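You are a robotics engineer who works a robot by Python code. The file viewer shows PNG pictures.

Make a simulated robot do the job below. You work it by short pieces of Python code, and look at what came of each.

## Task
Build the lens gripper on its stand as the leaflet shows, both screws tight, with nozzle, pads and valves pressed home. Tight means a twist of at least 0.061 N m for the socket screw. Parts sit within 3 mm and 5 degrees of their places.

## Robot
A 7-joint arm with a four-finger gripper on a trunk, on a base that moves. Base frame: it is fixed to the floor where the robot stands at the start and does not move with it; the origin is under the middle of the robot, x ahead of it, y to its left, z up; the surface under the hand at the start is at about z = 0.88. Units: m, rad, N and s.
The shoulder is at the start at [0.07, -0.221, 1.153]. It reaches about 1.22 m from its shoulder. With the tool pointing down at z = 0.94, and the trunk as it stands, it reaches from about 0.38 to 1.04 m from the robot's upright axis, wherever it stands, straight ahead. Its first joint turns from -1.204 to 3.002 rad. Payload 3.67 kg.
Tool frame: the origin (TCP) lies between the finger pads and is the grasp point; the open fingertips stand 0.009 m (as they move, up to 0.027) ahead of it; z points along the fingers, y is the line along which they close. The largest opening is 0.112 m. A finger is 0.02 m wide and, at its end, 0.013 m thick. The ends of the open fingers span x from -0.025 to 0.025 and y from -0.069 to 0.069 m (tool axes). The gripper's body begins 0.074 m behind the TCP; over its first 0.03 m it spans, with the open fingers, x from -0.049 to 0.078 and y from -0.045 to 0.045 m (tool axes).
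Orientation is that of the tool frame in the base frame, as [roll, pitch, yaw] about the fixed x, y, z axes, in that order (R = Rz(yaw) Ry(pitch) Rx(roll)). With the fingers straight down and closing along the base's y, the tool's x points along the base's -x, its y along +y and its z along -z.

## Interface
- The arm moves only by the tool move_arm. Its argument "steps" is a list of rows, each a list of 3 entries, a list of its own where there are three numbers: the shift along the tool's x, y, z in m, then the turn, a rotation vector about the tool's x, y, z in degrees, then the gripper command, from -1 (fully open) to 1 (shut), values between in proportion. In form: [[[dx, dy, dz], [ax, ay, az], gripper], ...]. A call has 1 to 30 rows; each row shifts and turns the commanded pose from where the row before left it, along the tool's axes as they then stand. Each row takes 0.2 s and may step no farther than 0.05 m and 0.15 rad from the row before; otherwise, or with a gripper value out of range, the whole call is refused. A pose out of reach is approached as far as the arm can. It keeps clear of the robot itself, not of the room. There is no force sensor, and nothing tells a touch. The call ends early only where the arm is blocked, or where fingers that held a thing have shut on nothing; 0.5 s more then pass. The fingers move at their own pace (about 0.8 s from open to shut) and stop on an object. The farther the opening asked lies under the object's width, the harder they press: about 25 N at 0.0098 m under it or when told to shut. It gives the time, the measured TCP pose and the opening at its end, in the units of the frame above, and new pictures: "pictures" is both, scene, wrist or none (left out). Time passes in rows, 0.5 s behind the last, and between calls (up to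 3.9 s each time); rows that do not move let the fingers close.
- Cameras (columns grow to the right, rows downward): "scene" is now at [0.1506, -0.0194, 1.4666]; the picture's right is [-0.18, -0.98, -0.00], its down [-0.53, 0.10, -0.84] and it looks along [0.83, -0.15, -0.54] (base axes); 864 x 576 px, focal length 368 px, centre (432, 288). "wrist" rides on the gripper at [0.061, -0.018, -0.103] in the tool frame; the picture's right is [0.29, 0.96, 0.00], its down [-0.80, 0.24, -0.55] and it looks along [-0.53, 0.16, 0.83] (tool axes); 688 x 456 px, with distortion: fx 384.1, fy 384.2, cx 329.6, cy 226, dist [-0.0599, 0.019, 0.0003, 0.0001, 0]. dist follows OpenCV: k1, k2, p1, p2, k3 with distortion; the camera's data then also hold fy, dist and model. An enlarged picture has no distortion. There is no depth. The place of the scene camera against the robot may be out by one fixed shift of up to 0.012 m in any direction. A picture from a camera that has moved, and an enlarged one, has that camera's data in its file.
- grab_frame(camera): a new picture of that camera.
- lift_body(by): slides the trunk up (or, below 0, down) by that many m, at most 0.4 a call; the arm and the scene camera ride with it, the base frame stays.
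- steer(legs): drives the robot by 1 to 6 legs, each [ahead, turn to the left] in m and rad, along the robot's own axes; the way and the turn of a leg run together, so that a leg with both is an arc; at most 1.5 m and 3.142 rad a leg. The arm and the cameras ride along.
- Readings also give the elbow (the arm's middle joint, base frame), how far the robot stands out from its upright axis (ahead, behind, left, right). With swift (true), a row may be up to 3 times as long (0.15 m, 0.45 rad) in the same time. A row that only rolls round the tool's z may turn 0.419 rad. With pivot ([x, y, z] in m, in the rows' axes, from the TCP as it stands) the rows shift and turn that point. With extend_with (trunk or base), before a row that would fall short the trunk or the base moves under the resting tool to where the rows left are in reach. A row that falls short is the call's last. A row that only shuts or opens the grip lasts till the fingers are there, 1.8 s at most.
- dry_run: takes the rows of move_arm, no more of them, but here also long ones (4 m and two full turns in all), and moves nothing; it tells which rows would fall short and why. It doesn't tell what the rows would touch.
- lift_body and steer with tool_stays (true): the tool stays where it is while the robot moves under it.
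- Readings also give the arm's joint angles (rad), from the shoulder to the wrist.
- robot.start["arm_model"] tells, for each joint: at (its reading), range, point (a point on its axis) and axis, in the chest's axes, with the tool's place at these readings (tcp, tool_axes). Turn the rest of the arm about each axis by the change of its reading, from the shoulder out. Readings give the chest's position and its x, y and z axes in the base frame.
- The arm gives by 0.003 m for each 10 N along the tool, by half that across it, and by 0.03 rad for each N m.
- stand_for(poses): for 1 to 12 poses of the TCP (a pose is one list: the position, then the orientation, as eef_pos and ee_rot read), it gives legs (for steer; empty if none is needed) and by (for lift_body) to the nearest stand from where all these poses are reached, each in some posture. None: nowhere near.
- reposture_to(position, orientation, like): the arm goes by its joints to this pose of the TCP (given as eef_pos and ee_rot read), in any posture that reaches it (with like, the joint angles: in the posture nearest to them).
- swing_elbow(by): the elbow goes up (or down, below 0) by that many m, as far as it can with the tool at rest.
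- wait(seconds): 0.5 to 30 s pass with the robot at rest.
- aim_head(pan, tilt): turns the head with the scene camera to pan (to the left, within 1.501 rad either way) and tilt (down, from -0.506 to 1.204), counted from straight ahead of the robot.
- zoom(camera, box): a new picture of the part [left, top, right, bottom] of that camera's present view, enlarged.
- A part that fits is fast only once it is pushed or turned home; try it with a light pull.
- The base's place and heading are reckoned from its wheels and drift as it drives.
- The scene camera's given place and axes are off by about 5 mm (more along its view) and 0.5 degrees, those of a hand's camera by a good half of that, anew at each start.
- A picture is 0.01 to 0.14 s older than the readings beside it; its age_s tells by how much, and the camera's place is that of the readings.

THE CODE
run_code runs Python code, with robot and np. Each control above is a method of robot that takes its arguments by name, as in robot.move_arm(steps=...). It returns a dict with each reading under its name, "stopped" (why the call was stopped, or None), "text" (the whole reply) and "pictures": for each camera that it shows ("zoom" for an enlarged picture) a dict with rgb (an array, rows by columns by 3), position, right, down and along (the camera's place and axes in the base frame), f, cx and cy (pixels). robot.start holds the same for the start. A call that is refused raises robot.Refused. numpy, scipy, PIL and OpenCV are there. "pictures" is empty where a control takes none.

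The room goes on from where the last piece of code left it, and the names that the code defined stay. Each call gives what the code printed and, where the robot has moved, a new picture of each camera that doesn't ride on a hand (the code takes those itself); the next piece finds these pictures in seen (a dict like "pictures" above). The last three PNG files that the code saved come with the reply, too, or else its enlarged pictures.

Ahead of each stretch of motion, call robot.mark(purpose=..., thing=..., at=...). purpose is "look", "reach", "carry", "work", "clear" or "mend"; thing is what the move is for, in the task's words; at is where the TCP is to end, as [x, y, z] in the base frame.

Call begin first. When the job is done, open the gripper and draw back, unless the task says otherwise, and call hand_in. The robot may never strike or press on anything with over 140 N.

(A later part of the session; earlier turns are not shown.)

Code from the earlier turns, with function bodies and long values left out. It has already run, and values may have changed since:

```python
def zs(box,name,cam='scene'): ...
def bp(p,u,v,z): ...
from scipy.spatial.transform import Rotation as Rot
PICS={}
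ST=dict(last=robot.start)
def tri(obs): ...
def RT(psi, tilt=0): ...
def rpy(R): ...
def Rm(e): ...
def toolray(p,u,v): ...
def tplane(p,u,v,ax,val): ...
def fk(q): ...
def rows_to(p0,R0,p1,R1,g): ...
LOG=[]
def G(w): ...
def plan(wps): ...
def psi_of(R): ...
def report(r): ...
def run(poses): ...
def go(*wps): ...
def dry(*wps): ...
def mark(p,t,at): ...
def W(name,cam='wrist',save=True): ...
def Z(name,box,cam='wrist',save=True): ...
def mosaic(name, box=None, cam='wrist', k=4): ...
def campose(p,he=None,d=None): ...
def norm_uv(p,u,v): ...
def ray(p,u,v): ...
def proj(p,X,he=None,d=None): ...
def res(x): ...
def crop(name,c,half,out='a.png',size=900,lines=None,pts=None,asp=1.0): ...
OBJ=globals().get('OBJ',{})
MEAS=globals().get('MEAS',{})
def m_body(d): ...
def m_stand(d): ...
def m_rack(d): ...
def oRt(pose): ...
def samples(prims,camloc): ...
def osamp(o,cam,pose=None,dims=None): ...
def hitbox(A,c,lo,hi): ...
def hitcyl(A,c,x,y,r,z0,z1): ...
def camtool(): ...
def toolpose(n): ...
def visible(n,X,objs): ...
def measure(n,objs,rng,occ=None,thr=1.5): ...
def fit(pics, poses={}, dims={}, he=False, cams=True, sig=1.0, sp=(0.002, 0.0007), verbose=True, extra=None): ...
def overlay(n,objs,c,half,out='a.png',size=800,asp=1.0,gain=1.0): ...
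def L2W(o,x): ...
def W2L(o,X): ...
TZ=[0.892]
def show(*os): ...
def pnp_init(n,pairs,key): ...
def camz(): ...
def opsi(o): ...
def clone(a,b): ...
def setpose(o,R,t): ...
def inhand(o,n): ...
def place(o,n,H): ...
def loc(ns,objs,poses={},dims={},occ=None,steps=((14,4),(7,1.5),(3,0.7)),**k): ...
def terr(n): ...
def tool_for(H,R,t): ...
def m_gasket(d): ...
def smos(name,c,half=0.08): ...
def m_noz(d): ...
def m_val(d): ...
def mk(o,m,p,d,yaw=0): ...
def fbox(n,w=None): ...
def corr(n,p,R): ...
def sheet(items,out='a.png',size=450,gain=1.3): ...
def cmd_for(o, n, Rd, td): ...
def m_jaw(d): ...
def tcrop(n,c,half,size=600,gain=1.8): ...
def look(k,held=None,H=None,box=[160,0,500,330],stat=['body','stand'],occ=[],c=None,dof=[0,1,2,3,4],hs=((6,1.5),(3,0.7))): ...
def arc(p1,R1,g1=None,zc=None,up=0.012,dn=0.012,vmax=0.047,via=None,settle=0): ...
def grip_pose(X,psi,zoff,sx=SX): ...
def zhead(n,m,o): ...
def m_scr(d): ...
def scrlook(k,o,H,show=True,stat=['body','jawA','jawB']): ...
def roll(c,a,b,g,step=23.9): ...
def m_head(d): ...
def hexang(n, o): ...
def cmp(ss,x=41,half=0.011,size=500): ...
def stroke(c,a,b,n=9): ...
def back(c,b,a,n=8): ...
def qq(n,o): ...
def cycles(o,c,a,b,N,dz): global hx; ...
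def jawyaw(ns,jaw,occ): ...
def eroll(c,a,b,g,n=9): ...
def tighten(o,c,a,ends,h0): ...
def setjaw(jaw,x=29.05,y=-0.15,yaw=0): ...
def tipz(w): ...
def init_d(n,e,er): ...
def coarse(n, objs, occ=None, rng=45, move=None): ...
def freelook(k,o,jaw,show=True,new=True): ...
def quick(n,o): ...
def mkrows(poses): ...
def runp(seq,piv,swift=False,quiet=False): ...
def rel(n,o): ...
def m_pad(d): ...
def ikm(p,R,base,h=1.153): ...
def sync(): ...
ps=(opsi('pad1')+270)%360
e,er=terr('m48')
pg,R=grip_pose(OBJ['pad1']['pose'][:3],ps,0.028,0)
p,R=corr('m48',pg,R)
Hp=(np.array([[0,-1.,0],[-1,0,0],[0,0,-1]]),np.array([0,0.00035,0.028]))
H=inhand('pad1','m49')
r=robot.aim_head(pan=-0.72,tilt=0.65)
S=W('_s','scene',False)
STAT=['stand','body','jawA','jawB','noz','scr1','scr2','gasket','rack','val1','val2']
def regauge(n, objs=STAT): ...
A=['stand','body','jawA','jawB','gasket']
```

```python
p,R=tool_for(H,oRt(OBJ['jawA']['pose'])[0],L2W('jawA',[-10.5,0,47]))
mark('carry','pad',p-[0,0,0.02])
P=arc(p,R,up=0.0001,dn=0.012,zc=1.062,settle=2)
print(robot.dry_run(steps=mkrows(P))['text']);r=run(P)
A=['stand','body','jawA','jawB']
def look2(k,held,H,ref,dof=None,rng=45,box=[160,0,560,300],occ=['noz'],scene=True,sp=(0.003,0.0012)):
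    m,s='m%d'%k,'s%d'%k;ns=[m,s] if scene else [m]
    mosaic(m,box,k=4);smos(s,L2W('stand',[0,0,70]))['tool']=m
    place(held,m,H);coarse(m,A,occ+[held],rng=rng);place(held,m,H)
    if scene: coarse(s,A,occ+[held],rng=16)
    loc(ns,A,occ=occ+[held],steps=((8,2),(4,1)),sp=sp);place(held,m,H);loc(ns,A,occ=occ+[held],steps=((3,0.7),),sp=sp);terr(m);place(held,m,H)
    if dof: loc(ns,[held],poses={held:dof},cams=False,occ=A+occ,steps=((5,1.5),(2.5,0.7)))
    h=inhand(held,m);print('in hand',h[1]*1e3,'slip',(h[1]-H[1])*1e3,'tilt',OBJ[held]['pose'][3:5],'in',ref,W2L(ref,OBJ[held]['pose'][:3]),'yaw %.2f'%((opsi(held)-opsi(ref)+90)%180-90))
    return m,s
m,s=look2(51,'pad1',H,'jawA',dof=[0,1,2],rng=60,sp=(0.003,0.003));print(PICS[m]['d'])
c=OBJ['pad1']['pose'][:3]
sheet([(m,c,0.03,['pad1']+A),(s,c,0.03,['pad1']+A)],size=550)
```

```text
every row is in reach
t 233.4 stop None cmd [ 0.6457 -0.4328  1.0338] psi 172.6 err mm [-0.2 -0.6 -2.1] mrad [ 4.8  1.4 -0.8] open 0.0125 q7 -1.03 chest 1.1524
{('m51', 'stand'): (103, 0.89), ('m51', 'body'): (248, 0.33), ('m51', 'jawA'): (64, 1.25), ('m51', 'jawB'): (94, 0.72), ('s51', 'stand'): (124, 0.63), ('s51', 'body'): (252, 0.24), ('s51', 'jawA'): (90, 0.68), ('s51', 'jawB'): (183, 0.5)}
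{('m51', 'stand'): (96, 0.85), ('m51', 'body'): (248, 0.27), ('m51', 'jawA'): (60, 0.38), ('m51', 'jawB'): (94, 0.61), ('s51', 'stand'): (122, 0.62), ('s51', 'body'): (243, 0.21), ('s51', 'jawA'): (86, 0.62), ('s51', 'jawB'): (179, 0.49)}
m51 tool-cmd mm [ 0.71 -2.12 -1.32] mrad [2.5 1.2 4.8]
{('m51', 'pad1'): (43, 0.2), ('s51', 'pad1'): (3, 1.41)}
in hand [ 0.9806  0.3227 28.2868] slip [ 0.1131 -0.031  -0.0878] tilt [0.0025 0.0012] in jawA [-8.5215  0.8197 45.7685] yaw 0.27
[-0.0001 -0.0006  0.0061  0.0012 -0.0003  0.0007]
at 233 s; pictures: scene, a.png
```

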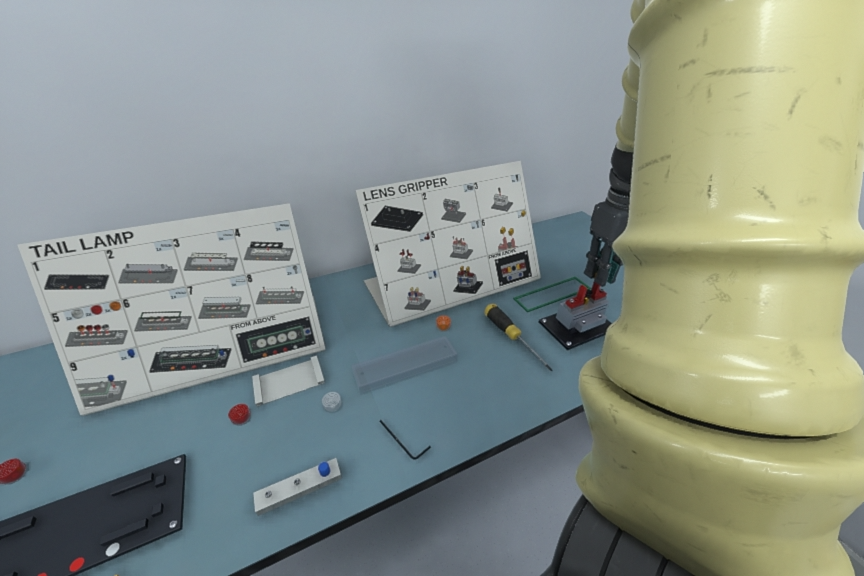

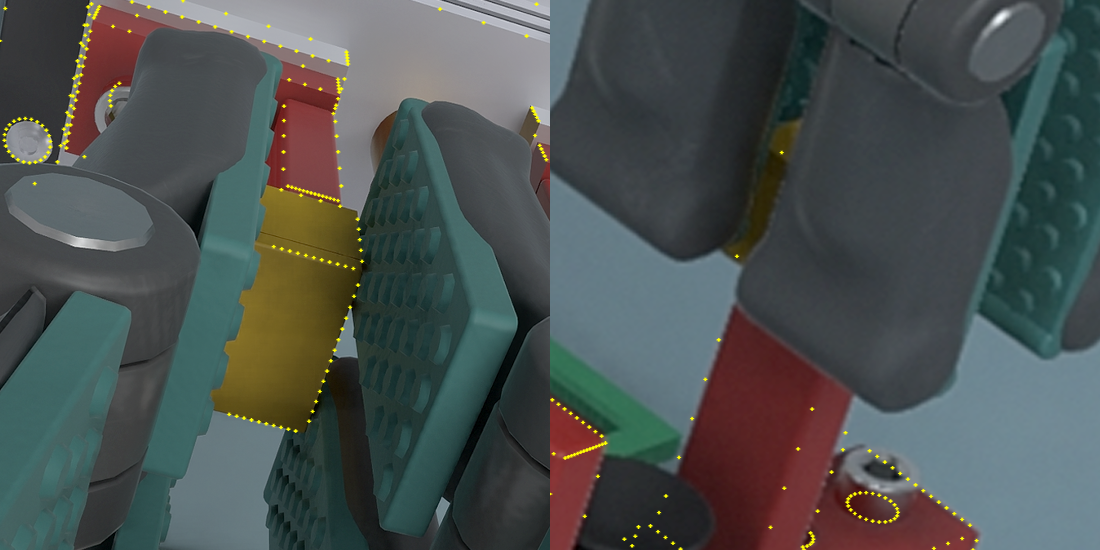

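```python
loc([m,s],A,poses={o:[0,1,5] for o in('jawA','jawB','body')},occ=['noz','pad1','scr1','scr2'],steps=((4,1),(2,0.7)),sp=(0.005,0.003));place('pad1',m,H)
loc([m],['pad1'],poses={'pad1':[0,1,2]},cams=False,steps=((3,0.7),));H=inhand('pad1',m)
for j in('jawA','jawB'): print(j,(opsi(j)-opsi('body')+90)%180-90,W2L('body',OBJ[j]['pose'][:3]))
print(W2L('jawA',OBJ['pad1']['pose'][:3]))
p,R=cmd_for('pad1',m,oRt(OBJ['jawA']['pose'])[0],L2W('jawA',[-10.5,0,41]))
go((p+[0,0,0.003],R,None),(p,None,None,0.0015),(None,None,None))
m,s=look2(52,'pad1',H,'jawA')
sheet([(m,c,0.03,['pad1']+A)],size=300)
```

```text
{('m51', 'stand'): (100, 0.3), ('m51', 'body'): (244, 0.18), ('m51', 'jawA'): (54, 0.76), ('m51', 'jawB'): (80, 0.36), ('s51', 'stand'): (120, 0.56), ('s51', 'body'): (240, 0.2), ('s51', 'jawA'): (59, 0.39), ('s51', 'jawB'): (151, 0.42)}
{('m51', 'pad1'): (44, 0.28)}
jawA -0.6948711288253548 [29.0848 -0.3058 48.0722]
jawB 1.5308923128304741 [-29.0638   0.216   48.0496]
[-8.5076  0.5538 46.0683]
t 234.5 stop None cmd [ 0.6454 -0.4307  1.0288] psi 172.1 err mm [-0.8 -0.6 -1.9] mrad [-1.2  1.5  1.5] open 0.0125 q7 -1.025 chest 1.1523
{('m52', 'stand'): (98, 0.68), ('m52', 'body'): (231, 0.2), ('m52', 'jawA'): (50, 1.1), ('m52', 'jawB'): (76, 0.64), ('s52', 'stand'): (120, 0.63), ('s52', 'body'): (250, 0.24), ('s52', 'jawA'): (89, 0.66), ('s52', 'jawB'): (179, 0.53)}
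{('m52', 'stand'): (97, 0.58), ('m52', 'body'): (230, 0.18), ('m52', 'jawA'): (47, 0.28), ('m52', 'jawB'): (77, 0.45), ('s52', 'stand'): (119, 0.57), ('s52', 'body'): (244, 0.21), ('s52', 'jawA'): (84, 0.54), ('s52', 'jawB'): (176, 0.51)}
m52 tool-cmd mm [ 0.26 -1.56 -1.04] mrad [-2.2  0.1  5. ]
in hand [ 1.0669  0.2902 28.1328] slip [-0.  0.  0.] tilt [-0.0046 -0.0009] in jawA [-11.1157  -0.0758  41.1371] yaw 0.21
at 234 s; pictures: scene, a.png
```

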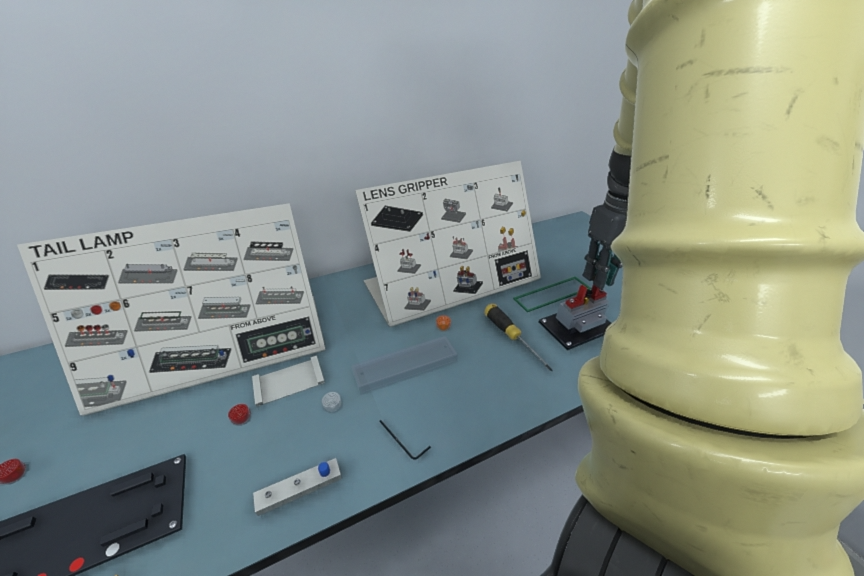

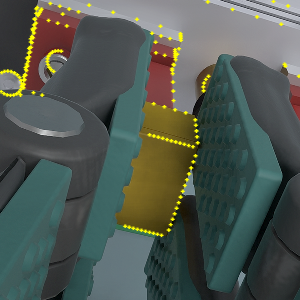

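```python
p,R=cmd_for('pad1',m,oRt(OBJ['jawA']['pose'])[0],L2W('jawA',[-10.6,0,40.6]))
go((p,None,None),(p-[0,0,0.0026],None,None,0.0013),(p-[0,0,0.0076],None,None,0.0025))
m,s=look2(53,'pad1',H,'jawA',dof=[0,1,2])
sheet([(m,OBJ['pad1']['pose'][:3],0.03,['pad1']+A)],size=300)
```

```text
t 235.8 stop None cmd [ 0.6454 -0.4313  1.0206] psi 172.1 err mm [-1.6 -0.8 -1.2] mrad [-1.2  1.5  1.5] open 0.0125 q7 -1.025 chest 1.1522
{('m53', 'stand'): (94, 0.99), ('m53', 'body'): (229, 0.25), ('m53', 'jawA'): (43, 0.54), ('m53', 'jawB'): (68, 0.6), ('s53', 'stand'): (120, 0.61), ('s53', 'body'): (255, 0.23), ('s53', 'jawA'): (67, 0.63), ('s53', 'jawB'): (182, 0.55)}
{('m53', 'stand'): (94, 1.04), ('m53', 'body'): (229, 0.22), ('m53', 'jawA'): (43, 0.49), ('m53', 'jawB'): (65, 0.43), ('s53', 'stand'): (117, 0.56), ('s53', 'body'): (251, 0.19), ('s53', 'jawA'): (65, 0.51), ('s53', 'jawB'): (182, 0.52)}
m53 tool-cmd mm [ 0.05 -1.85 -0.8 ] mrad [-1.4  0.8  3.6]
{('m53', 'pad1'): (43, 0.2), ('s53', 'pad1'): (1, 2.07)}
in hand [ 1.0651  0.282  28.0847] slip [-0.0018 -0.0082 -0.0482] tilt [-0.0038 -0.0001] in jawA [-10.1693  -0.1479  33.278 ] yaw 0.13
at 236 s; pictures: scene, a.png
```

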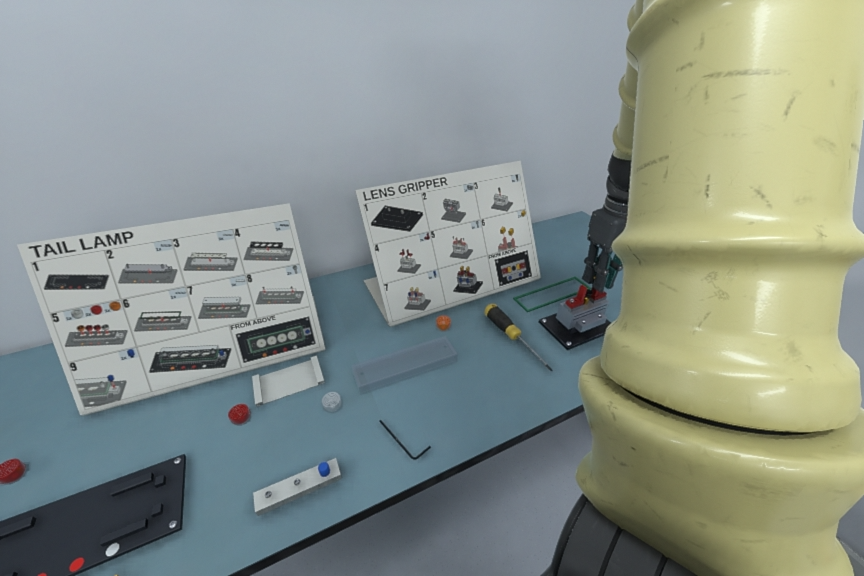

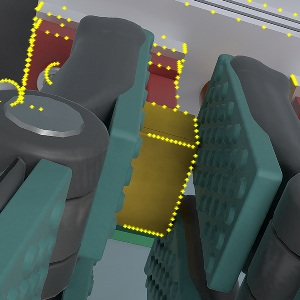

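```python
mark('work','pad',ST['p']-[0,0,0.0058])
go((ST['p']+[0,0.0002,-0.013],None,None,0.0026),(None,None,None))
m,s=look2(54,'pad1',H,'jawA',dof=[0,1,2])
sheet([(m,OBJ['pad1']['pose'][:3],0.025,['pad1']+A)],size=400)
```

```text
t 237.3 stop None cmd [ 0.6454 -0.4311  1.0076] psi 172.1 err mm [-1.2  0.2  7.3] mrad [-6.2  2.1  3.5] open 0.0125 q7 -1.023 chest 1.153
{('m54', 'stand'): (91, 1.48), ('m54', 'body'): (225, 0.27), ('m54', 'jawA'): (39, 0.57), ('m54', 'jawB'): (65, 0.54), ('s54', 'stand'): (116, 0.86), ('s54', 'body'): (254, 0.26), ('s54', 'jawA'): (49, 0.44), ('s54', 'jawB'): (180, 0.48)}
{('m54', 'stand'): (80, 1.01), ('m54', 'body'): (225, 0.21), ('m54', 'jawA'): (36, 0.4), ('m54', 'jawB'): (64, 0.38), ('s54', 'stand'): (115, 0.83), ('s54', 'body'): (249, 0.23), ('s54', 'jawA'): (49, 0.34), ('s54', 'jawB'): (179, 0.45)}
m54 tool-cmd mm [-0.15 -1.75  7.62] mrad [-3.9  0.4  1.8]
{('m54', 'pad1'): (43, 0.17), ('s54', 'pad1'): (1, 1.49)}
in hand [ 0.9558  0.2894 28.2823] slip [-0.1112 -0.0007  0.1494] tilt [-0.0062 -0.0005] in jawA [-10.3837  -0.2546  28.5057] yaw 0.02
at 237 s; pictures: scene, a.png
```

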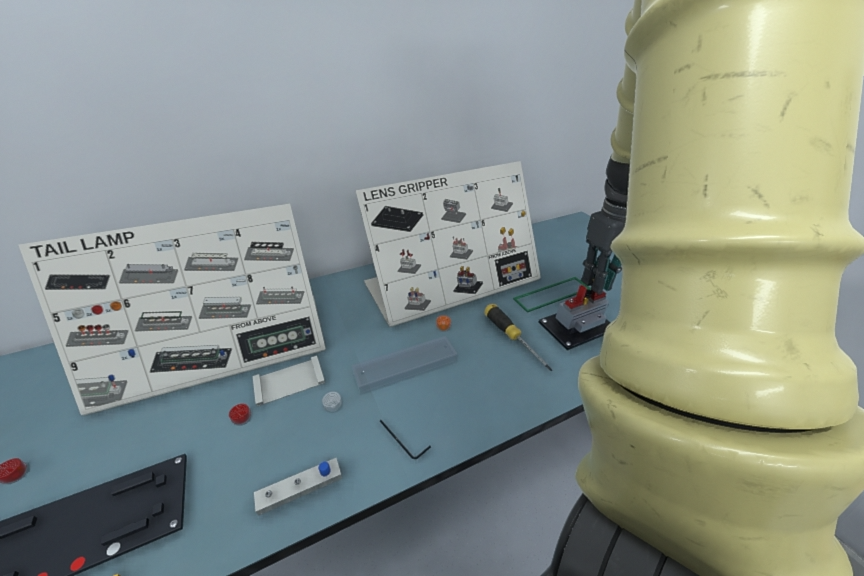

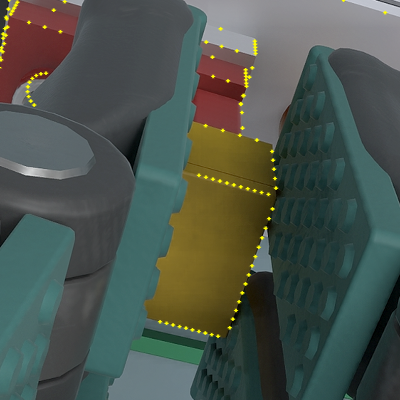

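```python
def toolin(n,ref): return W2L(ref,toolpose(n)[1])
print(toolin('m54','jawA'))
go((ST['p']+[0,0,-0.003],None,None,0.0015))
m,s=look2(55,'pad1',H,'jawA',dof=[0,1,2]);print(toolin(m,'jawA'))
if abs(toolin(m,'jawA')[2]-toolin('m54','jawA')[2])<1.2:
    e,_=terr(m)
    go((ST['p']+[0,0,e[2]+0.001+0.0011],None,None,0.005))
    m,s=look2(56,'pad1',H,'jawA',dof=[0,1,2]);print(toolin(m,'jawA'))
sheet([(m,OBJ['pad1']['pose'][:3],0.025,['pad1']+A)],size=300)
```

```text
[-10.2671   0.6626  56.7905]
t 237.8 stop None cmd [ 0.6454 -0.4311  1.0046] psi 172.1 err mm [-1.2  0.3 10.2] mrad [-6.4  0.1  3.5] open 0.0125 q7 -1.025 chest 1.1529
{('m55', 'stand'): (92, 1.47), ('m55', 'body'): (224, 0.26), ('m55', 'jawA'): (38, 0.63), ('m55', 'jawB'): (64, 0.59), ('s55', 'stand'): (118, 0.88), ('s55', 'body'): (248, 0.25), ('s55', 'jawA'): (49, 0.43), ('s55', 'jawB'): (181, 0.55)}
{('m55', 'stand'): (83, 1.04), ('m55', 'body'): (224, 0.2), ('m55', 'jawA'): (36, 0.41), ('m55', 'jawB'): (62, 0.44), ('s55', 'stand'): (116, 0.84), ('s55', 'body'): (247, 0.24), ('s55', 'jawA'): (49, 0.31), ('s55', 'jawB'): (179, 0.5)}
m55 tool-cmd mm [-0.18 -1.72 10.58] mrad [-5.3 -1.   2.1]
{('m55', 'pad1'): (43, 0.19), ('s55', 'pad1'): (1, 1.4)}
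in hand [ 0.9204  0.2899 28.2949] slip [-0.1465 -0.0003  0.1621] tilt [-0.0076 -0.0019] in jawA [-10.3663  -0.2085  28.4486] yaw 0.04
[-10.2839   0.628   56.7475]
m55 tool-cmd mm [-0.18 -1.72 10.58] mrad [-5.3 -1.   2.1]
t 238.9 stop None cmd [ 0.6454 -0.4311  1.0173] psi 172.1 err mm [-1.7 -0.2 -2.4] mrad [-3.5 -0.3  1.5] open 0.0125 q7 -1.023 chest 1.1527
{('m56', 'stand'): (91, 1.39), ('m56', 'body'): (222, 0.31), ('m56', 'jawA'): (38, 1.12), ('m56', 'jawB'): (63, 0.5), ('s56', 'stand'): (120, 0.67), ('s56', 'body'): (252, 0.22), ('s56', 'jawA'): (48, 0.5), ('s56', 'jawB'): (180, 0.56)}
{('m56', 'stand'): (91, 1.6), ('m56', 'body'): (221, 0.24), ('m56', 'jawA'): (37, 0.68), ('m56', 'jawB'): (60, 0.38), ('s56', 'stand'): (119, 0.62), ('s56', 'body'): (249, 0.2), ('s56', 'jawA'): (48, 0.43), ('s56', 'jawB'): (180, 0.52)}
m56 tool-cmd mm [-0.09 -1.77 -2.07] mrad [-2.7 -0.   2.8]
{('m56', 'pad1'): (44, 0.2), ('s56', 'pad1'): (1, 1.48)}
in hand [ 0.9031  0.3111 28.3075] slip [-0.1638  0.0209  0.1747] tilt [-0.0051 -0.001 ] in jawA [-10.4185  -0.1365  28.4684] yaw 0.08
[-10.2476   0.72    56.7786]
at 239 s; pictures: scene, a.png
```

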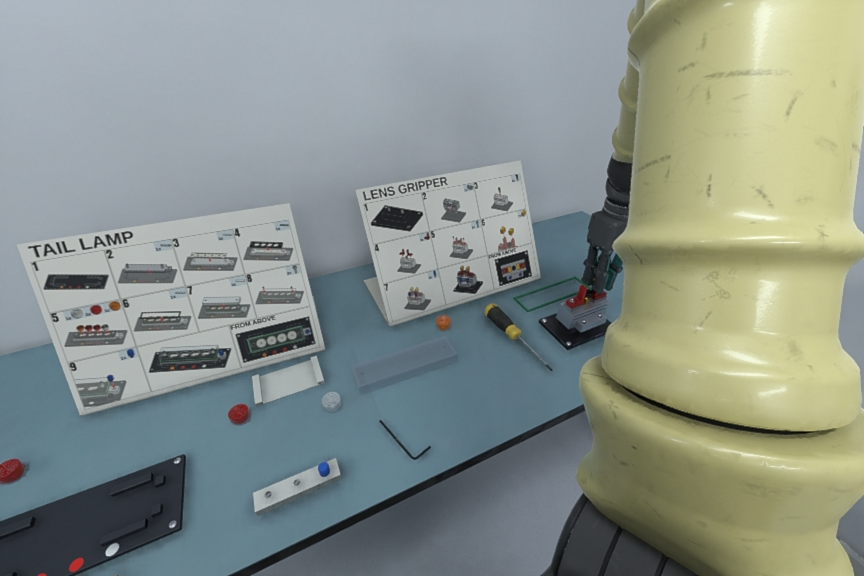

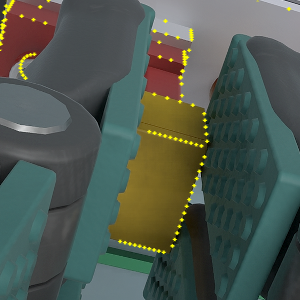

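```python
STAT+=['pad1'];A=['stand','body','jawA','jawB']
OBJ['pad2']['pose'][:2]+=[0.0,-0.0082];OBJ['pad2']['pose'][5]-=0.003
ps=(opsi('pad2')+270)%360
pg,R=grip_pose(OBJ['pad2']['pose'][:3],ps,0.028,0)
mark('clear','pad',ST['p']+[0,0,0.03])
go((ST['p']-[0,0,0.0008],None,G(0.024)),(None,None,None))
P=arc(pg+[0,0,0.026],R,G(0.028),up=0.018,dn=0.012,zc=1.06,via=[[0.74,0.03]],settle=1)
t=robot.dry_run(steps=mkrows(P))['text'];print(len(P),t)
if t.startswith('every'):
    mark('reach','second pad',pg);r=run(P);print(r['joint angles'],r['elbow'])
    W('w57');mosaic('m57',[240,40,412,260],k=4)
```

```text
t 239.6 stop None cmd [ 0.6454 -0.4311  1.0165] psi 172.1 err mm [ 0.4  0.  -1.7] mrad [-3.5 -0.3  1.5] open 0.0239 q7 -1.021 chest 1.1529
26 every row is in reach
t 245.9 stop None cmd [0.6347 0.4402 0.9343] psi 166.3 err mm [-3.  -0.6 -3. ] mrad [-4.5  1.1  3.3] open 0.0274 q7 1.737 chest 1.1524
[2.496, -0.141, 0.784, 2.129, -0.703, -0.562, 1.737] [0.5912, 0.1649, 1.5461]
at 246 s; pictures: scene, w57.png
```

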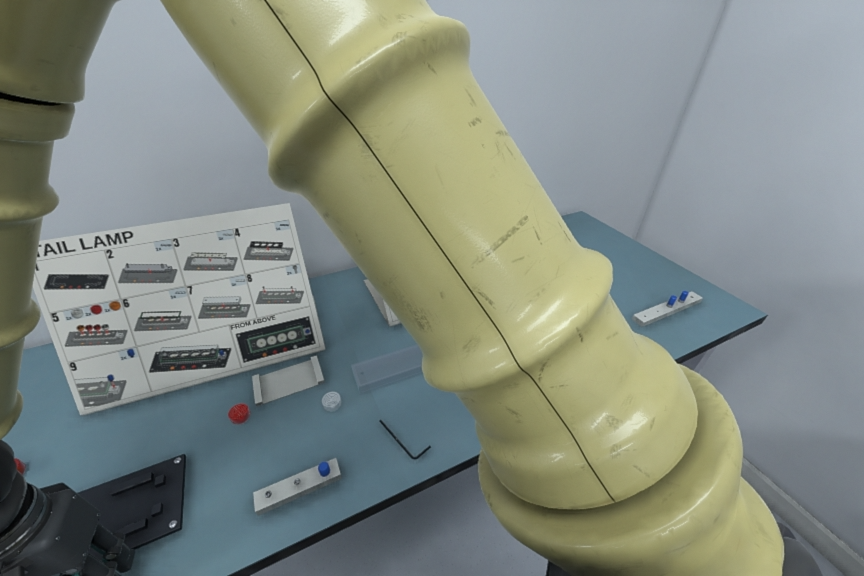

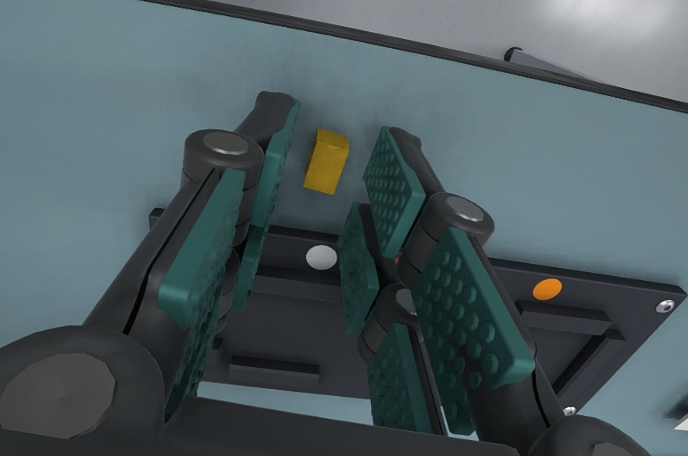

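```python
OBJ['pad2']['pose'][:2]=bp('w57',326,168,TZ[0]+0.0146)[:2];coarse('m57',['pad2'],move='pad2',rng=20)
loc(['m57'],['pad2'],poses={'pad2':[0,1,5]},steps=((8,2),(3,0.7)));e,er=terr('m57');print(inhand('pad2','m57'));assert np.abs(e).max()<0.005 and len(MEAS['m57']['pad2'][0])>60
Rt,tt=toolpose('m57');print('tray edge in tool',(bp('w57',320,232,TZ[0]+0.001)-tt)@Rt)
ps=(opsi('pad2')+270)%360;pg,R=grip_pose(OBJ['pad2']['pose'][:3],ps,0.028,0)
p,R=corr('m57',pg,R)
r=go((p+[0,0,0.012],R,None),(p,None,G(0.02),0.006),(None,None,1.0))
mosaic('m58',[240,60,412,260],k=4)
place('pad2','m58',Hp);coarse('m58',['pad2'],move='pad2')
loc(['m58'],['pad2'],poses={'pad2':[0,1,2]},cams=False,steps=((8,2),(3,0.7)));H=inhand('pad2','m58');print(H[1],OBJ['pad2']['pose'][2]-TZ[0])
sheet([('m58',L2W('pad2',[0,0,8]),0.02,['pad2'])],size=350,gain=1.3)
```

```text
{('m57', 'pad2'): (81, 0.19)}
m57 tool-cmd mm [-2.69 -0.73 -3.14] mrad [-1.2  2.6  7.3]
(array([[ 0.0107, -0.9999,  0.0022],
       [-0.9999, -0.0107, -0.0018],
       [ 0.0018, -0.0022, -1.    ]]), array([-0.0006,  0.0021,  0.0509]))
tray edge in tool [-0.0383  0.0105  0.0498]
t 247.3 stop None cmd [0.6355 0.4416 0.9115] psi 165.6 err mm [-1.9  1.6 -1.1] mrad [0.1 5.3 2.1] open 0.0129 q7 1.752 chest 1.1524
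{('m58', 'pad2'): (45, 0.28)}
[0.0004 0.0004 0.0293] 0.0002915396292939576
at 247 s; pictures: scene, a.png
```

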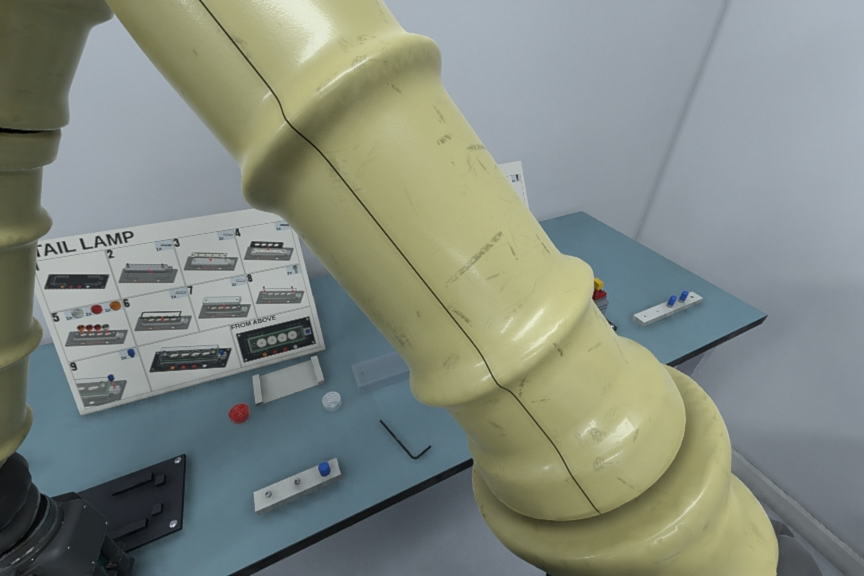

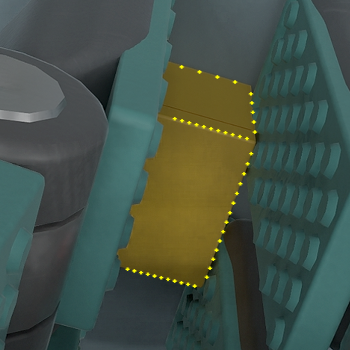

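```python
RB=oRt(OBJ['jawB']['pose'])[0]@Rot.from_rotvec([0,0,np.pi]).as_matrix()
p,R=tool_for(H,RB,L2W('jawB',[-10.5,0,43.5]));p,R=corr('m52',p,R)
P=arc(p,R,up=0.02,dn=0.015,zc=1.062,via=[[0.74,0.03]],settle=2)
t=robot.dry_run(steps=mkrows(P))['text'];print(len(P),t,max(np.linalg.norm(x[0]) for x in mkrows(P)))
assert t.startswith('every')
mark('carry','second pad',p-[0,0,0.015]);r=run(P)
m,s=look2(59,'pad2',H,'jawB',dof=[0,1,2],occ=['noz','pad1','scr1','scr2'])
c=OBJ['pad2']['pose'][:3]
sheet([(m,c,0.04,['pad2','pad1']+A),(s,c,0.04,['pad2','pad1']+A)],size=450)
```

```text
27 every row is in reach 0.045062734049322845
t 254.3 stop None cmd [ 0.65   -0.3947  1.0324] psi 174.1 err mm [-2.   1.7 -0.1] mrad [ 1.2 -1.3 -2.8] open 0.0123 q7 0.431 chest 1.1541
{('m59', 'stand'): (59, 1.38), ('m59', 'body'): (205, 0.21), ('m59', 'jawA'): (76, 0.45), ('m59', 'jawB'): (39, 1.23), ('s59', 'stand'): (142, 0.48), ('s59', 'body'): (263, 0.22), ('s59', 'jawA'): (59, 0.54), ('s59', 'jawB'): (98, 0.37)}
{('m59', 'stand'): (54, 1.37), ('m59', 'body'): (206, 0.18), ('m59', 'jawA'): (75, 0.46), ('m59', 'jawB'): (39, 1.3), ('s59', 'stand'): (142, 0.49), ('s59', 'body'): (261, 0.2), ('s59', 'jawA'): (58, 0.53), ('s59', 'jawB'): (98, 0.37)}
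m59 tool-cmd mm [-0.19 -1.02 -0.19] mrad [ 1.6 -2.5 -3.7]
{('m59', 'pad2'): (33, 0.22), ('s59', 'pad2'): (1, 1.91)}
in hand [ 0.6145  0.3147 28.7485] slip [ 0.1712 -0.1181 -0.5421] tilt [ 0.0039 -0.0026] in jawB [-10.0059   0.6108  44.8865] yaw -0.50
at 254 s; pictures: scene, a.png
```

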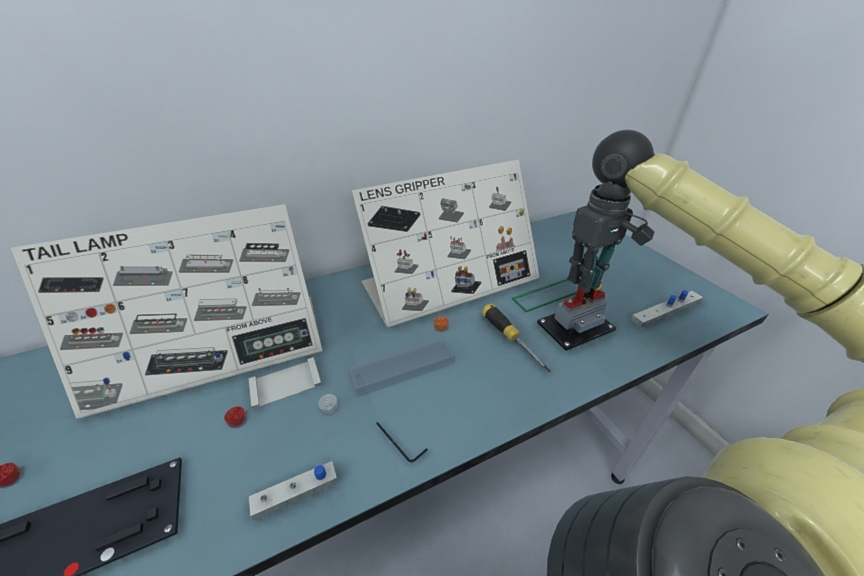

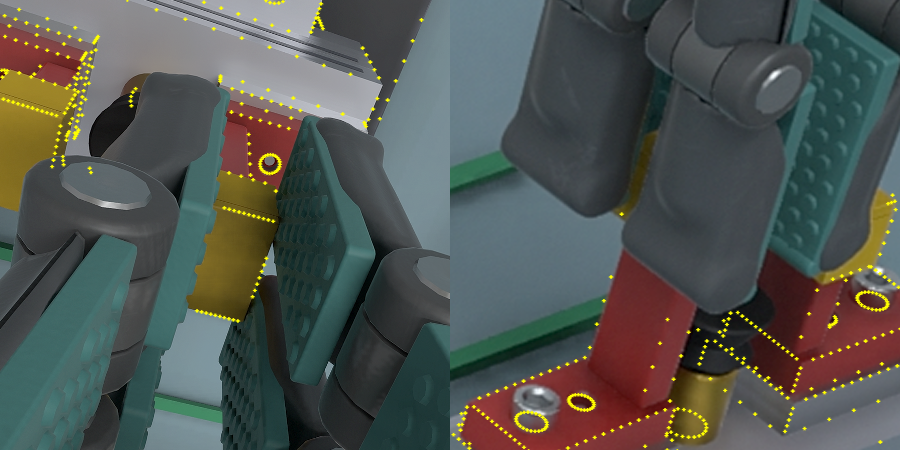

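```python
print(r['elbow'],r['joint angles'])
H=inhand('pad2',m);OC=['noz','pad1','scr1','scr2']
p,R=cmd_for('pad2',m,RB,L2W('jawB',[-10.5,0,41.2]))
go((p,R,None,0.002),(None,None,None))
m,s=look2(60,'pad2',H,'jawB',occ=OC)
x=W2L('jawB',OBJ['pad2']['pose'][:3])
if np.abs(x[:2]-[-10.5,0]).max()<1.0:
    p,R=cmd_for('pad2',m,RB,L2W('jawB',[*(np.array([-10.5,0])*0.8+x[:2]*0.2),40.7]))
    go((p,None,None),(p-[0,0,0.0026],None,None,0.0013),(p-[0,0,0.0076],None,None,0.0025))
    m,s=look2(61,'pad2',H,'jawB',dof=[0,1,2],occ=OC)
sheet([(m,OBJ['pad2']['pose'][:3],0.03,['pad2']+A)],size=300)
```

```text
[0.206, -0.4961, 1.0937] [1.958, 1.958, 1.536, 2.121, -1.531, -1.922, 0.431]
t 255.3 stop None cmd [ 0.6507 -0.3951  1.0287] psi 174.6 err mm [-2.5  0.8  0.8] mrad [-4.5  2.2 -1.5] open 0.0123 q7 0.401 chest 1.1524
{('m60', 'stand'): (62, 1.09), ('m60', 'body'): (203, 0.24), ('m60', 'jawA'): (77, 0.43), ('m60', 'jawB'): (38, 1.66), ('s60', 'stand'): (143, 0.53), ('s60', 'body'): (260, 0.23), ('s60', 'jawA'): (60, 0.51), ('s60', 'jawB'): (98, 0.48)}
{('m60', 'stand'): (58, 1.23), ('m60', 'body'): (201, 0.17), ('m60', 'jawA'): (76, 0.4), ('m60', 'jawB'): (37, 1.09), ('s60', 'stand'): (143, 0.55), ('s60', 'body'): (259, 0.2), ('s60', 'jawA'): (57, 0.48), ('s60', 'jawB'): (98, 0.48)}
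m60 tool-cmd mm [-0.24 -0.73  0.06] mrad [-0.2  1.8 -3.3]
in hand [ 0.6145  0.3147 28.7485] slip [-0.  0. -0.] tilt [-0.0019  0.0043] in jawB [-10.2799   0.1949  41.4506] yaw 0.02
t 256.8 stop None cmd [ 0.6507 -0.3954  1.0204] psi 174.6 err mm [-0.4 -0.6 -0.3] mrad [ 0.4  1.7 -4.5] open 0.0123 q7 0.396 chest 1.1554
{('m61', 'stand'): (57, 1.89), ('m61', 'body'): (194, 0.32), ('m61', 'jawA'): (77, 0.57), ('m61', 'jawB'): (20, 1.12), ('s61', 'stand'): (143, 0.71), ('s61', 'body'): (264, 0.26), ('s61', 'jawA'): (54, 0.43), ('s61', 'jawB'): (91, 0.42)}
{('m61', 'stand'): (57, 1.96), ('m61', 'body'): (192, 0.24), ('m61', 'jawA'): (76, 0.59), ('m61', 'jawB'): (21, 1.05), ('s61', 'stand'): (142, 0.68), ('s61', 'body'): (261, 0.21), ('s61', 'jawA'): (53, 0.4), ('s61', 'jawB'): (90, 0.39)}
m61 tool-cmd mm [-0.28 -1.44 -1.1 ] mrad [1.  0.8 2.2]
{('m61', 'pad2'): (31, 0.27), ('s61', 'pad2'): (1, 1.56)}
in hand [ 0.5937  0.3378 28.8357] slip [-0.0208  0.0231  0.0872] tilt [-0.0006  0.0033] in jawB [-11.1714   0.0777  31.8548] yaw 0.34
at 257 s; pictures: scene, a.png
```

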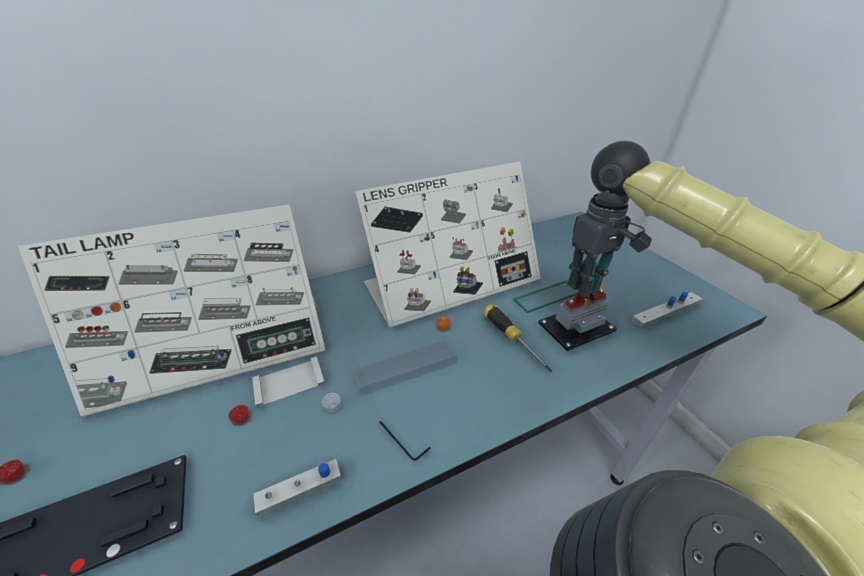

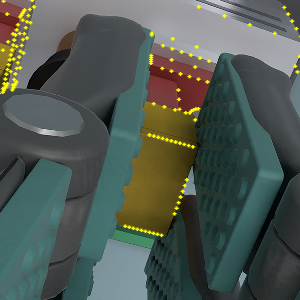

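```python
mark('work','second pad',ST['p']-[0,0,0.0034])
go((ST['p']+[0,0.0004,-0.0128],None,None,0.0026),(None,None,None))
m,s=look2(62,'pad2',H,'jawB',dof=[0,1,2],occ=OC);print(toolin(m,'jawB'))
if W2L('jawB',OBJ['pad2']['pose'][:3])[2]<28.8:
    e,_=terr(m)
    go((ST['p']+[0,0,e[2]+0.0008+0.0011],None,None,0.005))
    m,s=look2(63,'pad2',H,'jawB',dof=[0,1,2],occ=OC);print(toolin(m,'jawB'))
print(ST['last']['elbow'],ST['last']['joint angles'])
sheet([(m,OBJ['pad2']['pose'][:3],0.03,['pad2']+A),(s,L2W('stand',[0,0,40]),0.08,['stand','body'])],size=400)
```

```text
t 258.0 stop None cmd [ 0.6507 -0.395   1.0076] psi 174.6 err mm [-2.6  0.2  5.9] mrad [-3.3 -6.  -3.5] open 0.0123 q7 0.394 chest 1.156
{('m62', 'stand'): (58, 0.71), ('m62', 'body'): (191, 0.26), ('m62', 'jawA'): (61, 0.43), ('m62', 'jawB'): (12, 0.81), ('s62', 'stand'): (144, 0.47), ('s62', 'body'): (261, 0.23), ('s62', 'jawA'): (46, 0.41), ('s62', 'jawB'): (88, 0.37)}
{('m62', 'stand'): (58, 0.76), ('m62', 'body'): (191, 0.25), ('m62', 'jawA'): (60, 0.45), ('m62', 'jawB'): (11, 0.73), ('s62', 'stand'): (143, 0.46), ('s62', 'body'): (260, 0.21), ('s62', 'jawA'): (46, 0.39), ('s62', 'jawB'): (88, 0.4)}
m62 tool-cmd mm [-0.66 -1.3   8.25] mrad [-3.4 -4.  -0.8]
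{('m62', 'pad2'): (32, 0.19), ('s62', 'pad2'): (1, 1.79)}
in hand [ 0.5842  0.3035 28.7992] slip [-0.0304 -0.0112  0.0506] tilt [-0.0051 -0.0015] in jawB [-10.8231   0.3487  28.4413] yaw 0.17
[-10.984   -0.1779  57.2428]
m62 tool-cmd mm [-0.66 -1.3   8.25] mrad [-3.4 -4.  -0.8]
t 259.1 stop None cmd [ 0.6507 -0.395   1.0177] psi 174.6 err mm [-1.7 -0.  -1.4] mrad [ 2.5  2.5 -4.5] open 0.0123 q7 0.396 chest 1.1548
{('m63', 'stand'): (56, 1.0), ('m63', 'body'): (190, 0.23), ('m63', 'jawA'): (63, 0.38), ('m63', 'jawB'): (11, 0.46), ('s63', 'stand'): (143, 0.75), ('s63', 'body'): (262, 0.3), ('s63', 'jawA'): (45, 0.61), ('s63', 'jawB'): (88, 0.64)}
{('m63', 'stand'): (56, 0.89), ('m63', 'body'): (190, 0.2), ('m63', 'jawA'): (61, 0.4), ('m63', 'jawB'): (10, 0.49), ('s63', 'stand'): (143, 0.72), ('s63', 'body'): (260, 0.24), ('s63', 'jawA'): (41, 0.5), ('s63', 'jawB'): (88, 0.49)}
m63 tool-cmd mm [-0.61 -1.48 -1.83] mrad [-1.2 -2.8 -0.2]
{('m63', 'pad2'): (33, 0.19), ('s63', 'pad2'): (1, 1.85)}
in hand [ 0.6224  0.309  28.7333] slip [ 0.0079 -0.0057 -0.0153] tilt [-0.0028 -0.0003] in jawB [-10.9308   0.3647  28.5765] yaw 0.20
[-11.1571  -0.2413  57.3109]
[0.1965, -0.4968, 1.1185] [1.799, 1.969, 1.599, 2.11, -1.524, -1.826, 0.396]
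at 259 s; pictures: scene, a.png
```

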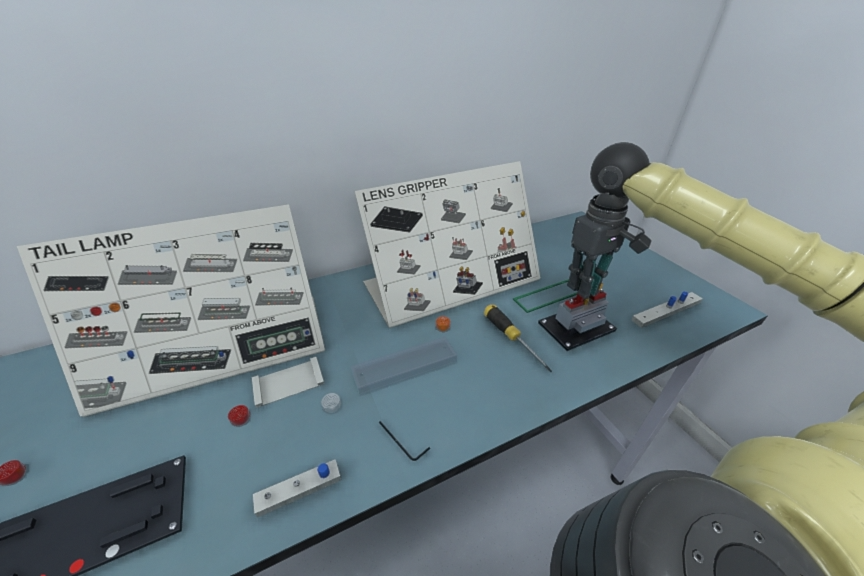

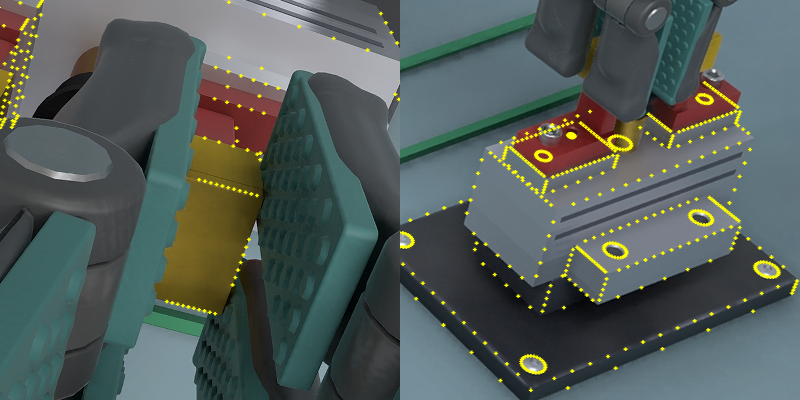

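```python
STAT+=['pad2'];OC+=['pad2']
mark('clear','second pad',ST['p']+[0,0,0.03])
go((ST['p']-[0,0,0.0008],None,G(0.021)),(None,None,None))
VX=-0.0185
pg,R=grip_pose(OBJ['val1']['pose'][:3],173,0.038,VX)
P=arc(pg+[0,0,0.024],R,G(0.026),up=0.016,dn=0.015,zc=1.045,settle=2)
t=robot.dry_run(steps=mkrows(P))['text'];print(len(P),t)
print([np.round(W2L('body',p+R_@[0,0,0.026])).tolist() for p,R_,g in P[:6]])
if t.startswith('every'):
    mark('reach','valve',pg);r=run(P);print(r['joint angles'],r['elbow'])
    W('w64');mosaic('m64',[100,40,560,300],k=4);smos('s64',L2W('rack',[20,0,20]))['tool']='m64'
```

```text
t 260.0 stop None cmd [ 0.6507 -0.395   1.0169] psi 174.6 err mm [-1.7  0.3 -0.4] mrad [ 3.7  2.4 -4.5] open 0.0215 q7 0.403 chest 1.155
13 every row is in reach
[[-20.0, 1.0, 89.0], [-9.0, -2.0, 107.0], [29.0, -12.0, 109.0], [69.0, -23.0, 109.0], [110.0, -34.0, 109.0], [151.0, -46.0, 109.0]]
t 263.6 stop None cmd [ 0.5518 -0.6344  0.9563] psi 173.0 err mm [-1.  -0.4  1.1] mrad [-4.6  0.6 -0.4] open 0.0239 q7 -0.106 chest 1.1549
[1.684, 2.166, 1.614, 1.791, -1.625, -1.712, -0.106] [0.0966, -0.4706, 1.1241]
at 264 s; pictures: scene, w64.png
```

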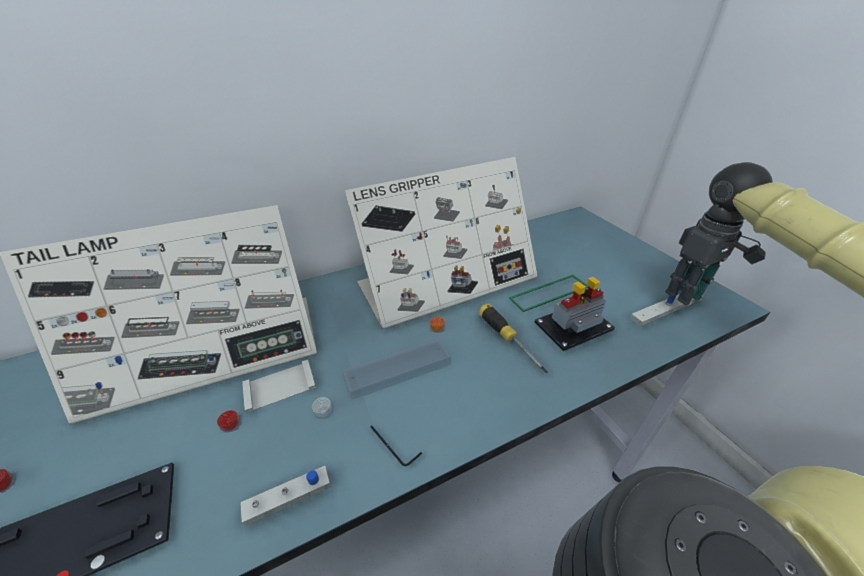

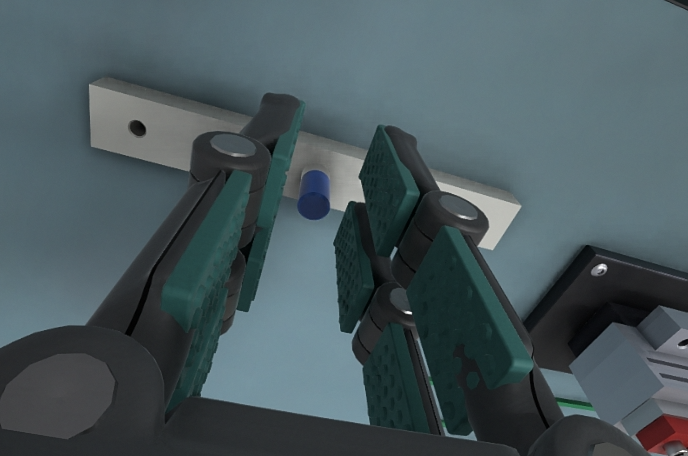

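```python
print(r['text'])
for n in('s50','s59','s63','s64'): print(n,PICS[n]['position'],PICS[n]['along'])
RK=['rack','val1','val2']
coarse('m64',RK);loc(['m64'],RK,steps=((8,2),(3,0.7)),sp=(0.003,0.002));terr('m64');print(inhand('val1','m64')[1],PICS['m64']['d'])
sheet([('m64',L2W('val1',[0,0,14]),0.03,RK)],size=350)
```

```text
clock: 263.6
eef_pos: [0.5508, -0.6348, 0.9574]
ee_rot: [-3.137, 0.0, 3.019]
opening: 0.0239
joint angles: [1.684, 2.166, 1.614, 1.791, -1.625, -1.712, -0.106]
elbow: [0.0966, -0.4706, 1.1241]
joints allow a turn about the tool's z of: [3.142, -2.793]
trunk travel left (down, up): [-0.601, 0.239]
robot x, y, heading: [0.1786, 0.2256, 0.156]
stands out: [0.291, 0.28, 0.301, 0.962]
chest position: [0.1822, 0.2011, 1.1549]
chest axes: [[0.9884, 0.1519, 0.0], [-0.1518, 0.9882, 0.021], [0.0032, -0.0207, 0.9998]]
head pan, tilt: [-0.719, 0.648]
s50 [0.3119 0.1798 1.4591] [ 0.6728 -0.4279 -0.6035]
s59 [0.3137 0.1692 1.4599] [ 0.6719 -0.4237 -0.6075]
s63 [0.3125 0.1771 1.4611] [ 0.6726 -0.4267 -0.6046]
s64 [0.3163 0.1501 1.4596] [ 0.6709 -0.4156 -0.6142]
{('m64', 'rack'): (29, 0.23), ('m64', 'val1'): (78, 0.31)}
m64 tool-cmd mm [ 1.19 -1.84  0.73] mrad [-2.5  2.2  2.3]
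[-0.0172  0.0022  0.0627] [-0.0004  0.0016  0.0036  0.0004 -0.0001  0.0004]
at 264 s; pictures: a.png
```

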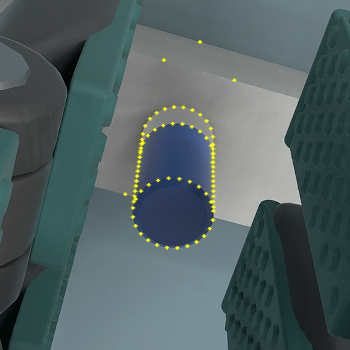

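```python
for i in range(2):
    r=robot.wait(seconds=0.5);ST['last']=r;print(r['clock'],r['chest position'],r['chest axes'][2],r['eef_pos'],r['elbow'])
    if abs(r['chest axes'][2][1])>0.025: break
for l in LOG[-16:]: print(l[0],l[7])
```

```text
264.1 [0.182, 0.2031, 1.1551] [0.003, -0.0195, 0.9998] [0.551, -0.6351, 0.957] [0.094, -0.4671, 1.1254]
264.6 [0.1818, 0.2033, 1.1551] [0.0028, -0.0194, 0.9998] [0.5514, -0.6351, 0.9565] [0.094, -0.4671, 1.1254]
233.4 [0.1797, 0.2252, 1.1524]
234.5 [0.1798, 0.2251, 1.1523]
235.8 [0.1782, 0.2265, 1.1522]
237.3 [0.1774, 0.2267, 1.153]
237.8 [0.1772, 0.2272, 1.1529]
238.9 [0.1794, 0.2245, 1.1527]
239.6 [0.1792, 0.2247, 1.1529]
245.9 [0.1787, 0.2261, 1.1524]
247.3 [0.1786, 0.2265, 1.1524]
254.3 [0.1801, 0.2171, 1.1541]
255.3 [0.1782, 0.2255, 1.1524]
256.8 [0.1776, 0.2247, 1.1554]
258.0 [0.1769, 0.2262, 1.156]
259.1 [0.1801, 0.2238, 1.1548]
260.0 [0.1787, 0.2217, 1.155]
263.6 [0.1822, 0.2011, 1.1549]
at 265 s; pictures: scene
```

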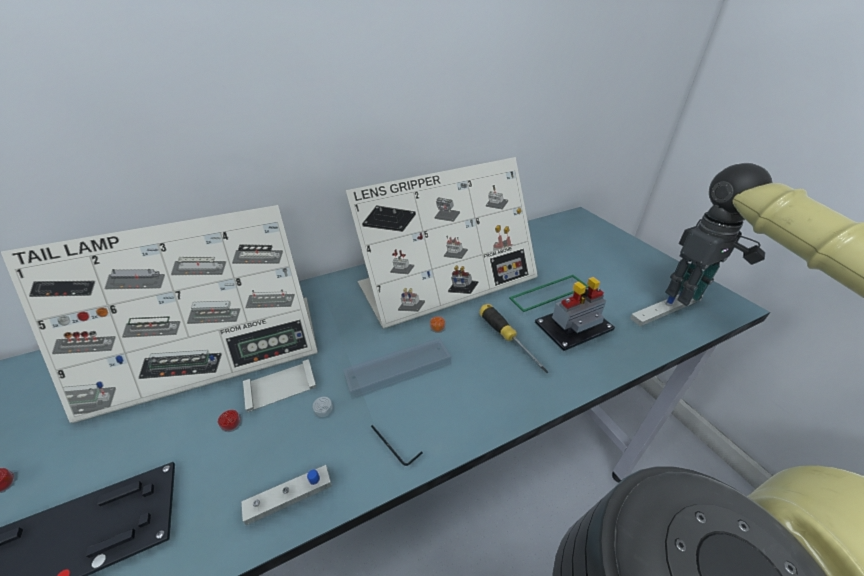

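```python
mark('mend','valve',ST['p'])
r=robot.steer(legs=[[0,-0.6]],tool_stays=True);ST['last']=r;print(r['text'])
sync()
mosaic('m65',[60,40,688,360],k=4)
coarse('m65',RK,rng=120);loc(['m65'],RK,steps=((8,2),(3,0.7)),sp=(0.004,0.006));loc(['m65'],RK+['stand','body'],steps=((14,4),(8,2),(3,0.7)),sp=(0.004,0.006));terr('m65');print(inhand('val1','m65')[1],PICS['m65']['d'])
sheet([('m65',L2W('val1',[0,0,14]),0.03,RK)],size=350)
```

```text
clock: 270.7
eef_pos: [0.5465, -0.6373, 0.9544]
ee_rot: [3.14, -0.002, 3.012]
opening: 0.0239
joint angles: [1.665, 1.309, 1.501, 1.599, -1.546, -1.595, -0.035]
elbow: [0.0846, -0.5214, 1.1667]
trunk travel left (down, up): [-0.602, 0.238]
robot x, y, heading: [0.1763, 0.224, -0.452]
stands out: [0.761, 0.28, 0.3, 0.79]
chest position: [0.179, 0.2239, 1.1547]
chest axes: [[0.8992, -0.4375, -0.0004], [0.4375, 0.8992, 0.002], [-0.0005, -0.0019, 1.0]]
head pan, tilt: [-0.719, 0.648]
{('m65', 'rack'): (44, 0.11), ('m65', 'val1'): (80, 0.31)}
{('m65', 'rack'): (44, 0.21), ('m65', 'val1'): (80, 0.31), ('m65', 'stand'): (46, 1.17), ('m65', 'body'): (41, 0.44)}
m65 tool-cmd mm [ 0.53 -1.49  0.21] mrad [ 0.4 -1.8  3.5]
[-0.0221  0.0055  0.0605] [ 0.0004 -0.0026  0.0031 -0.0002 -0.0013 -0.0002]
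at 271 s; pictures: scene, a.png
```

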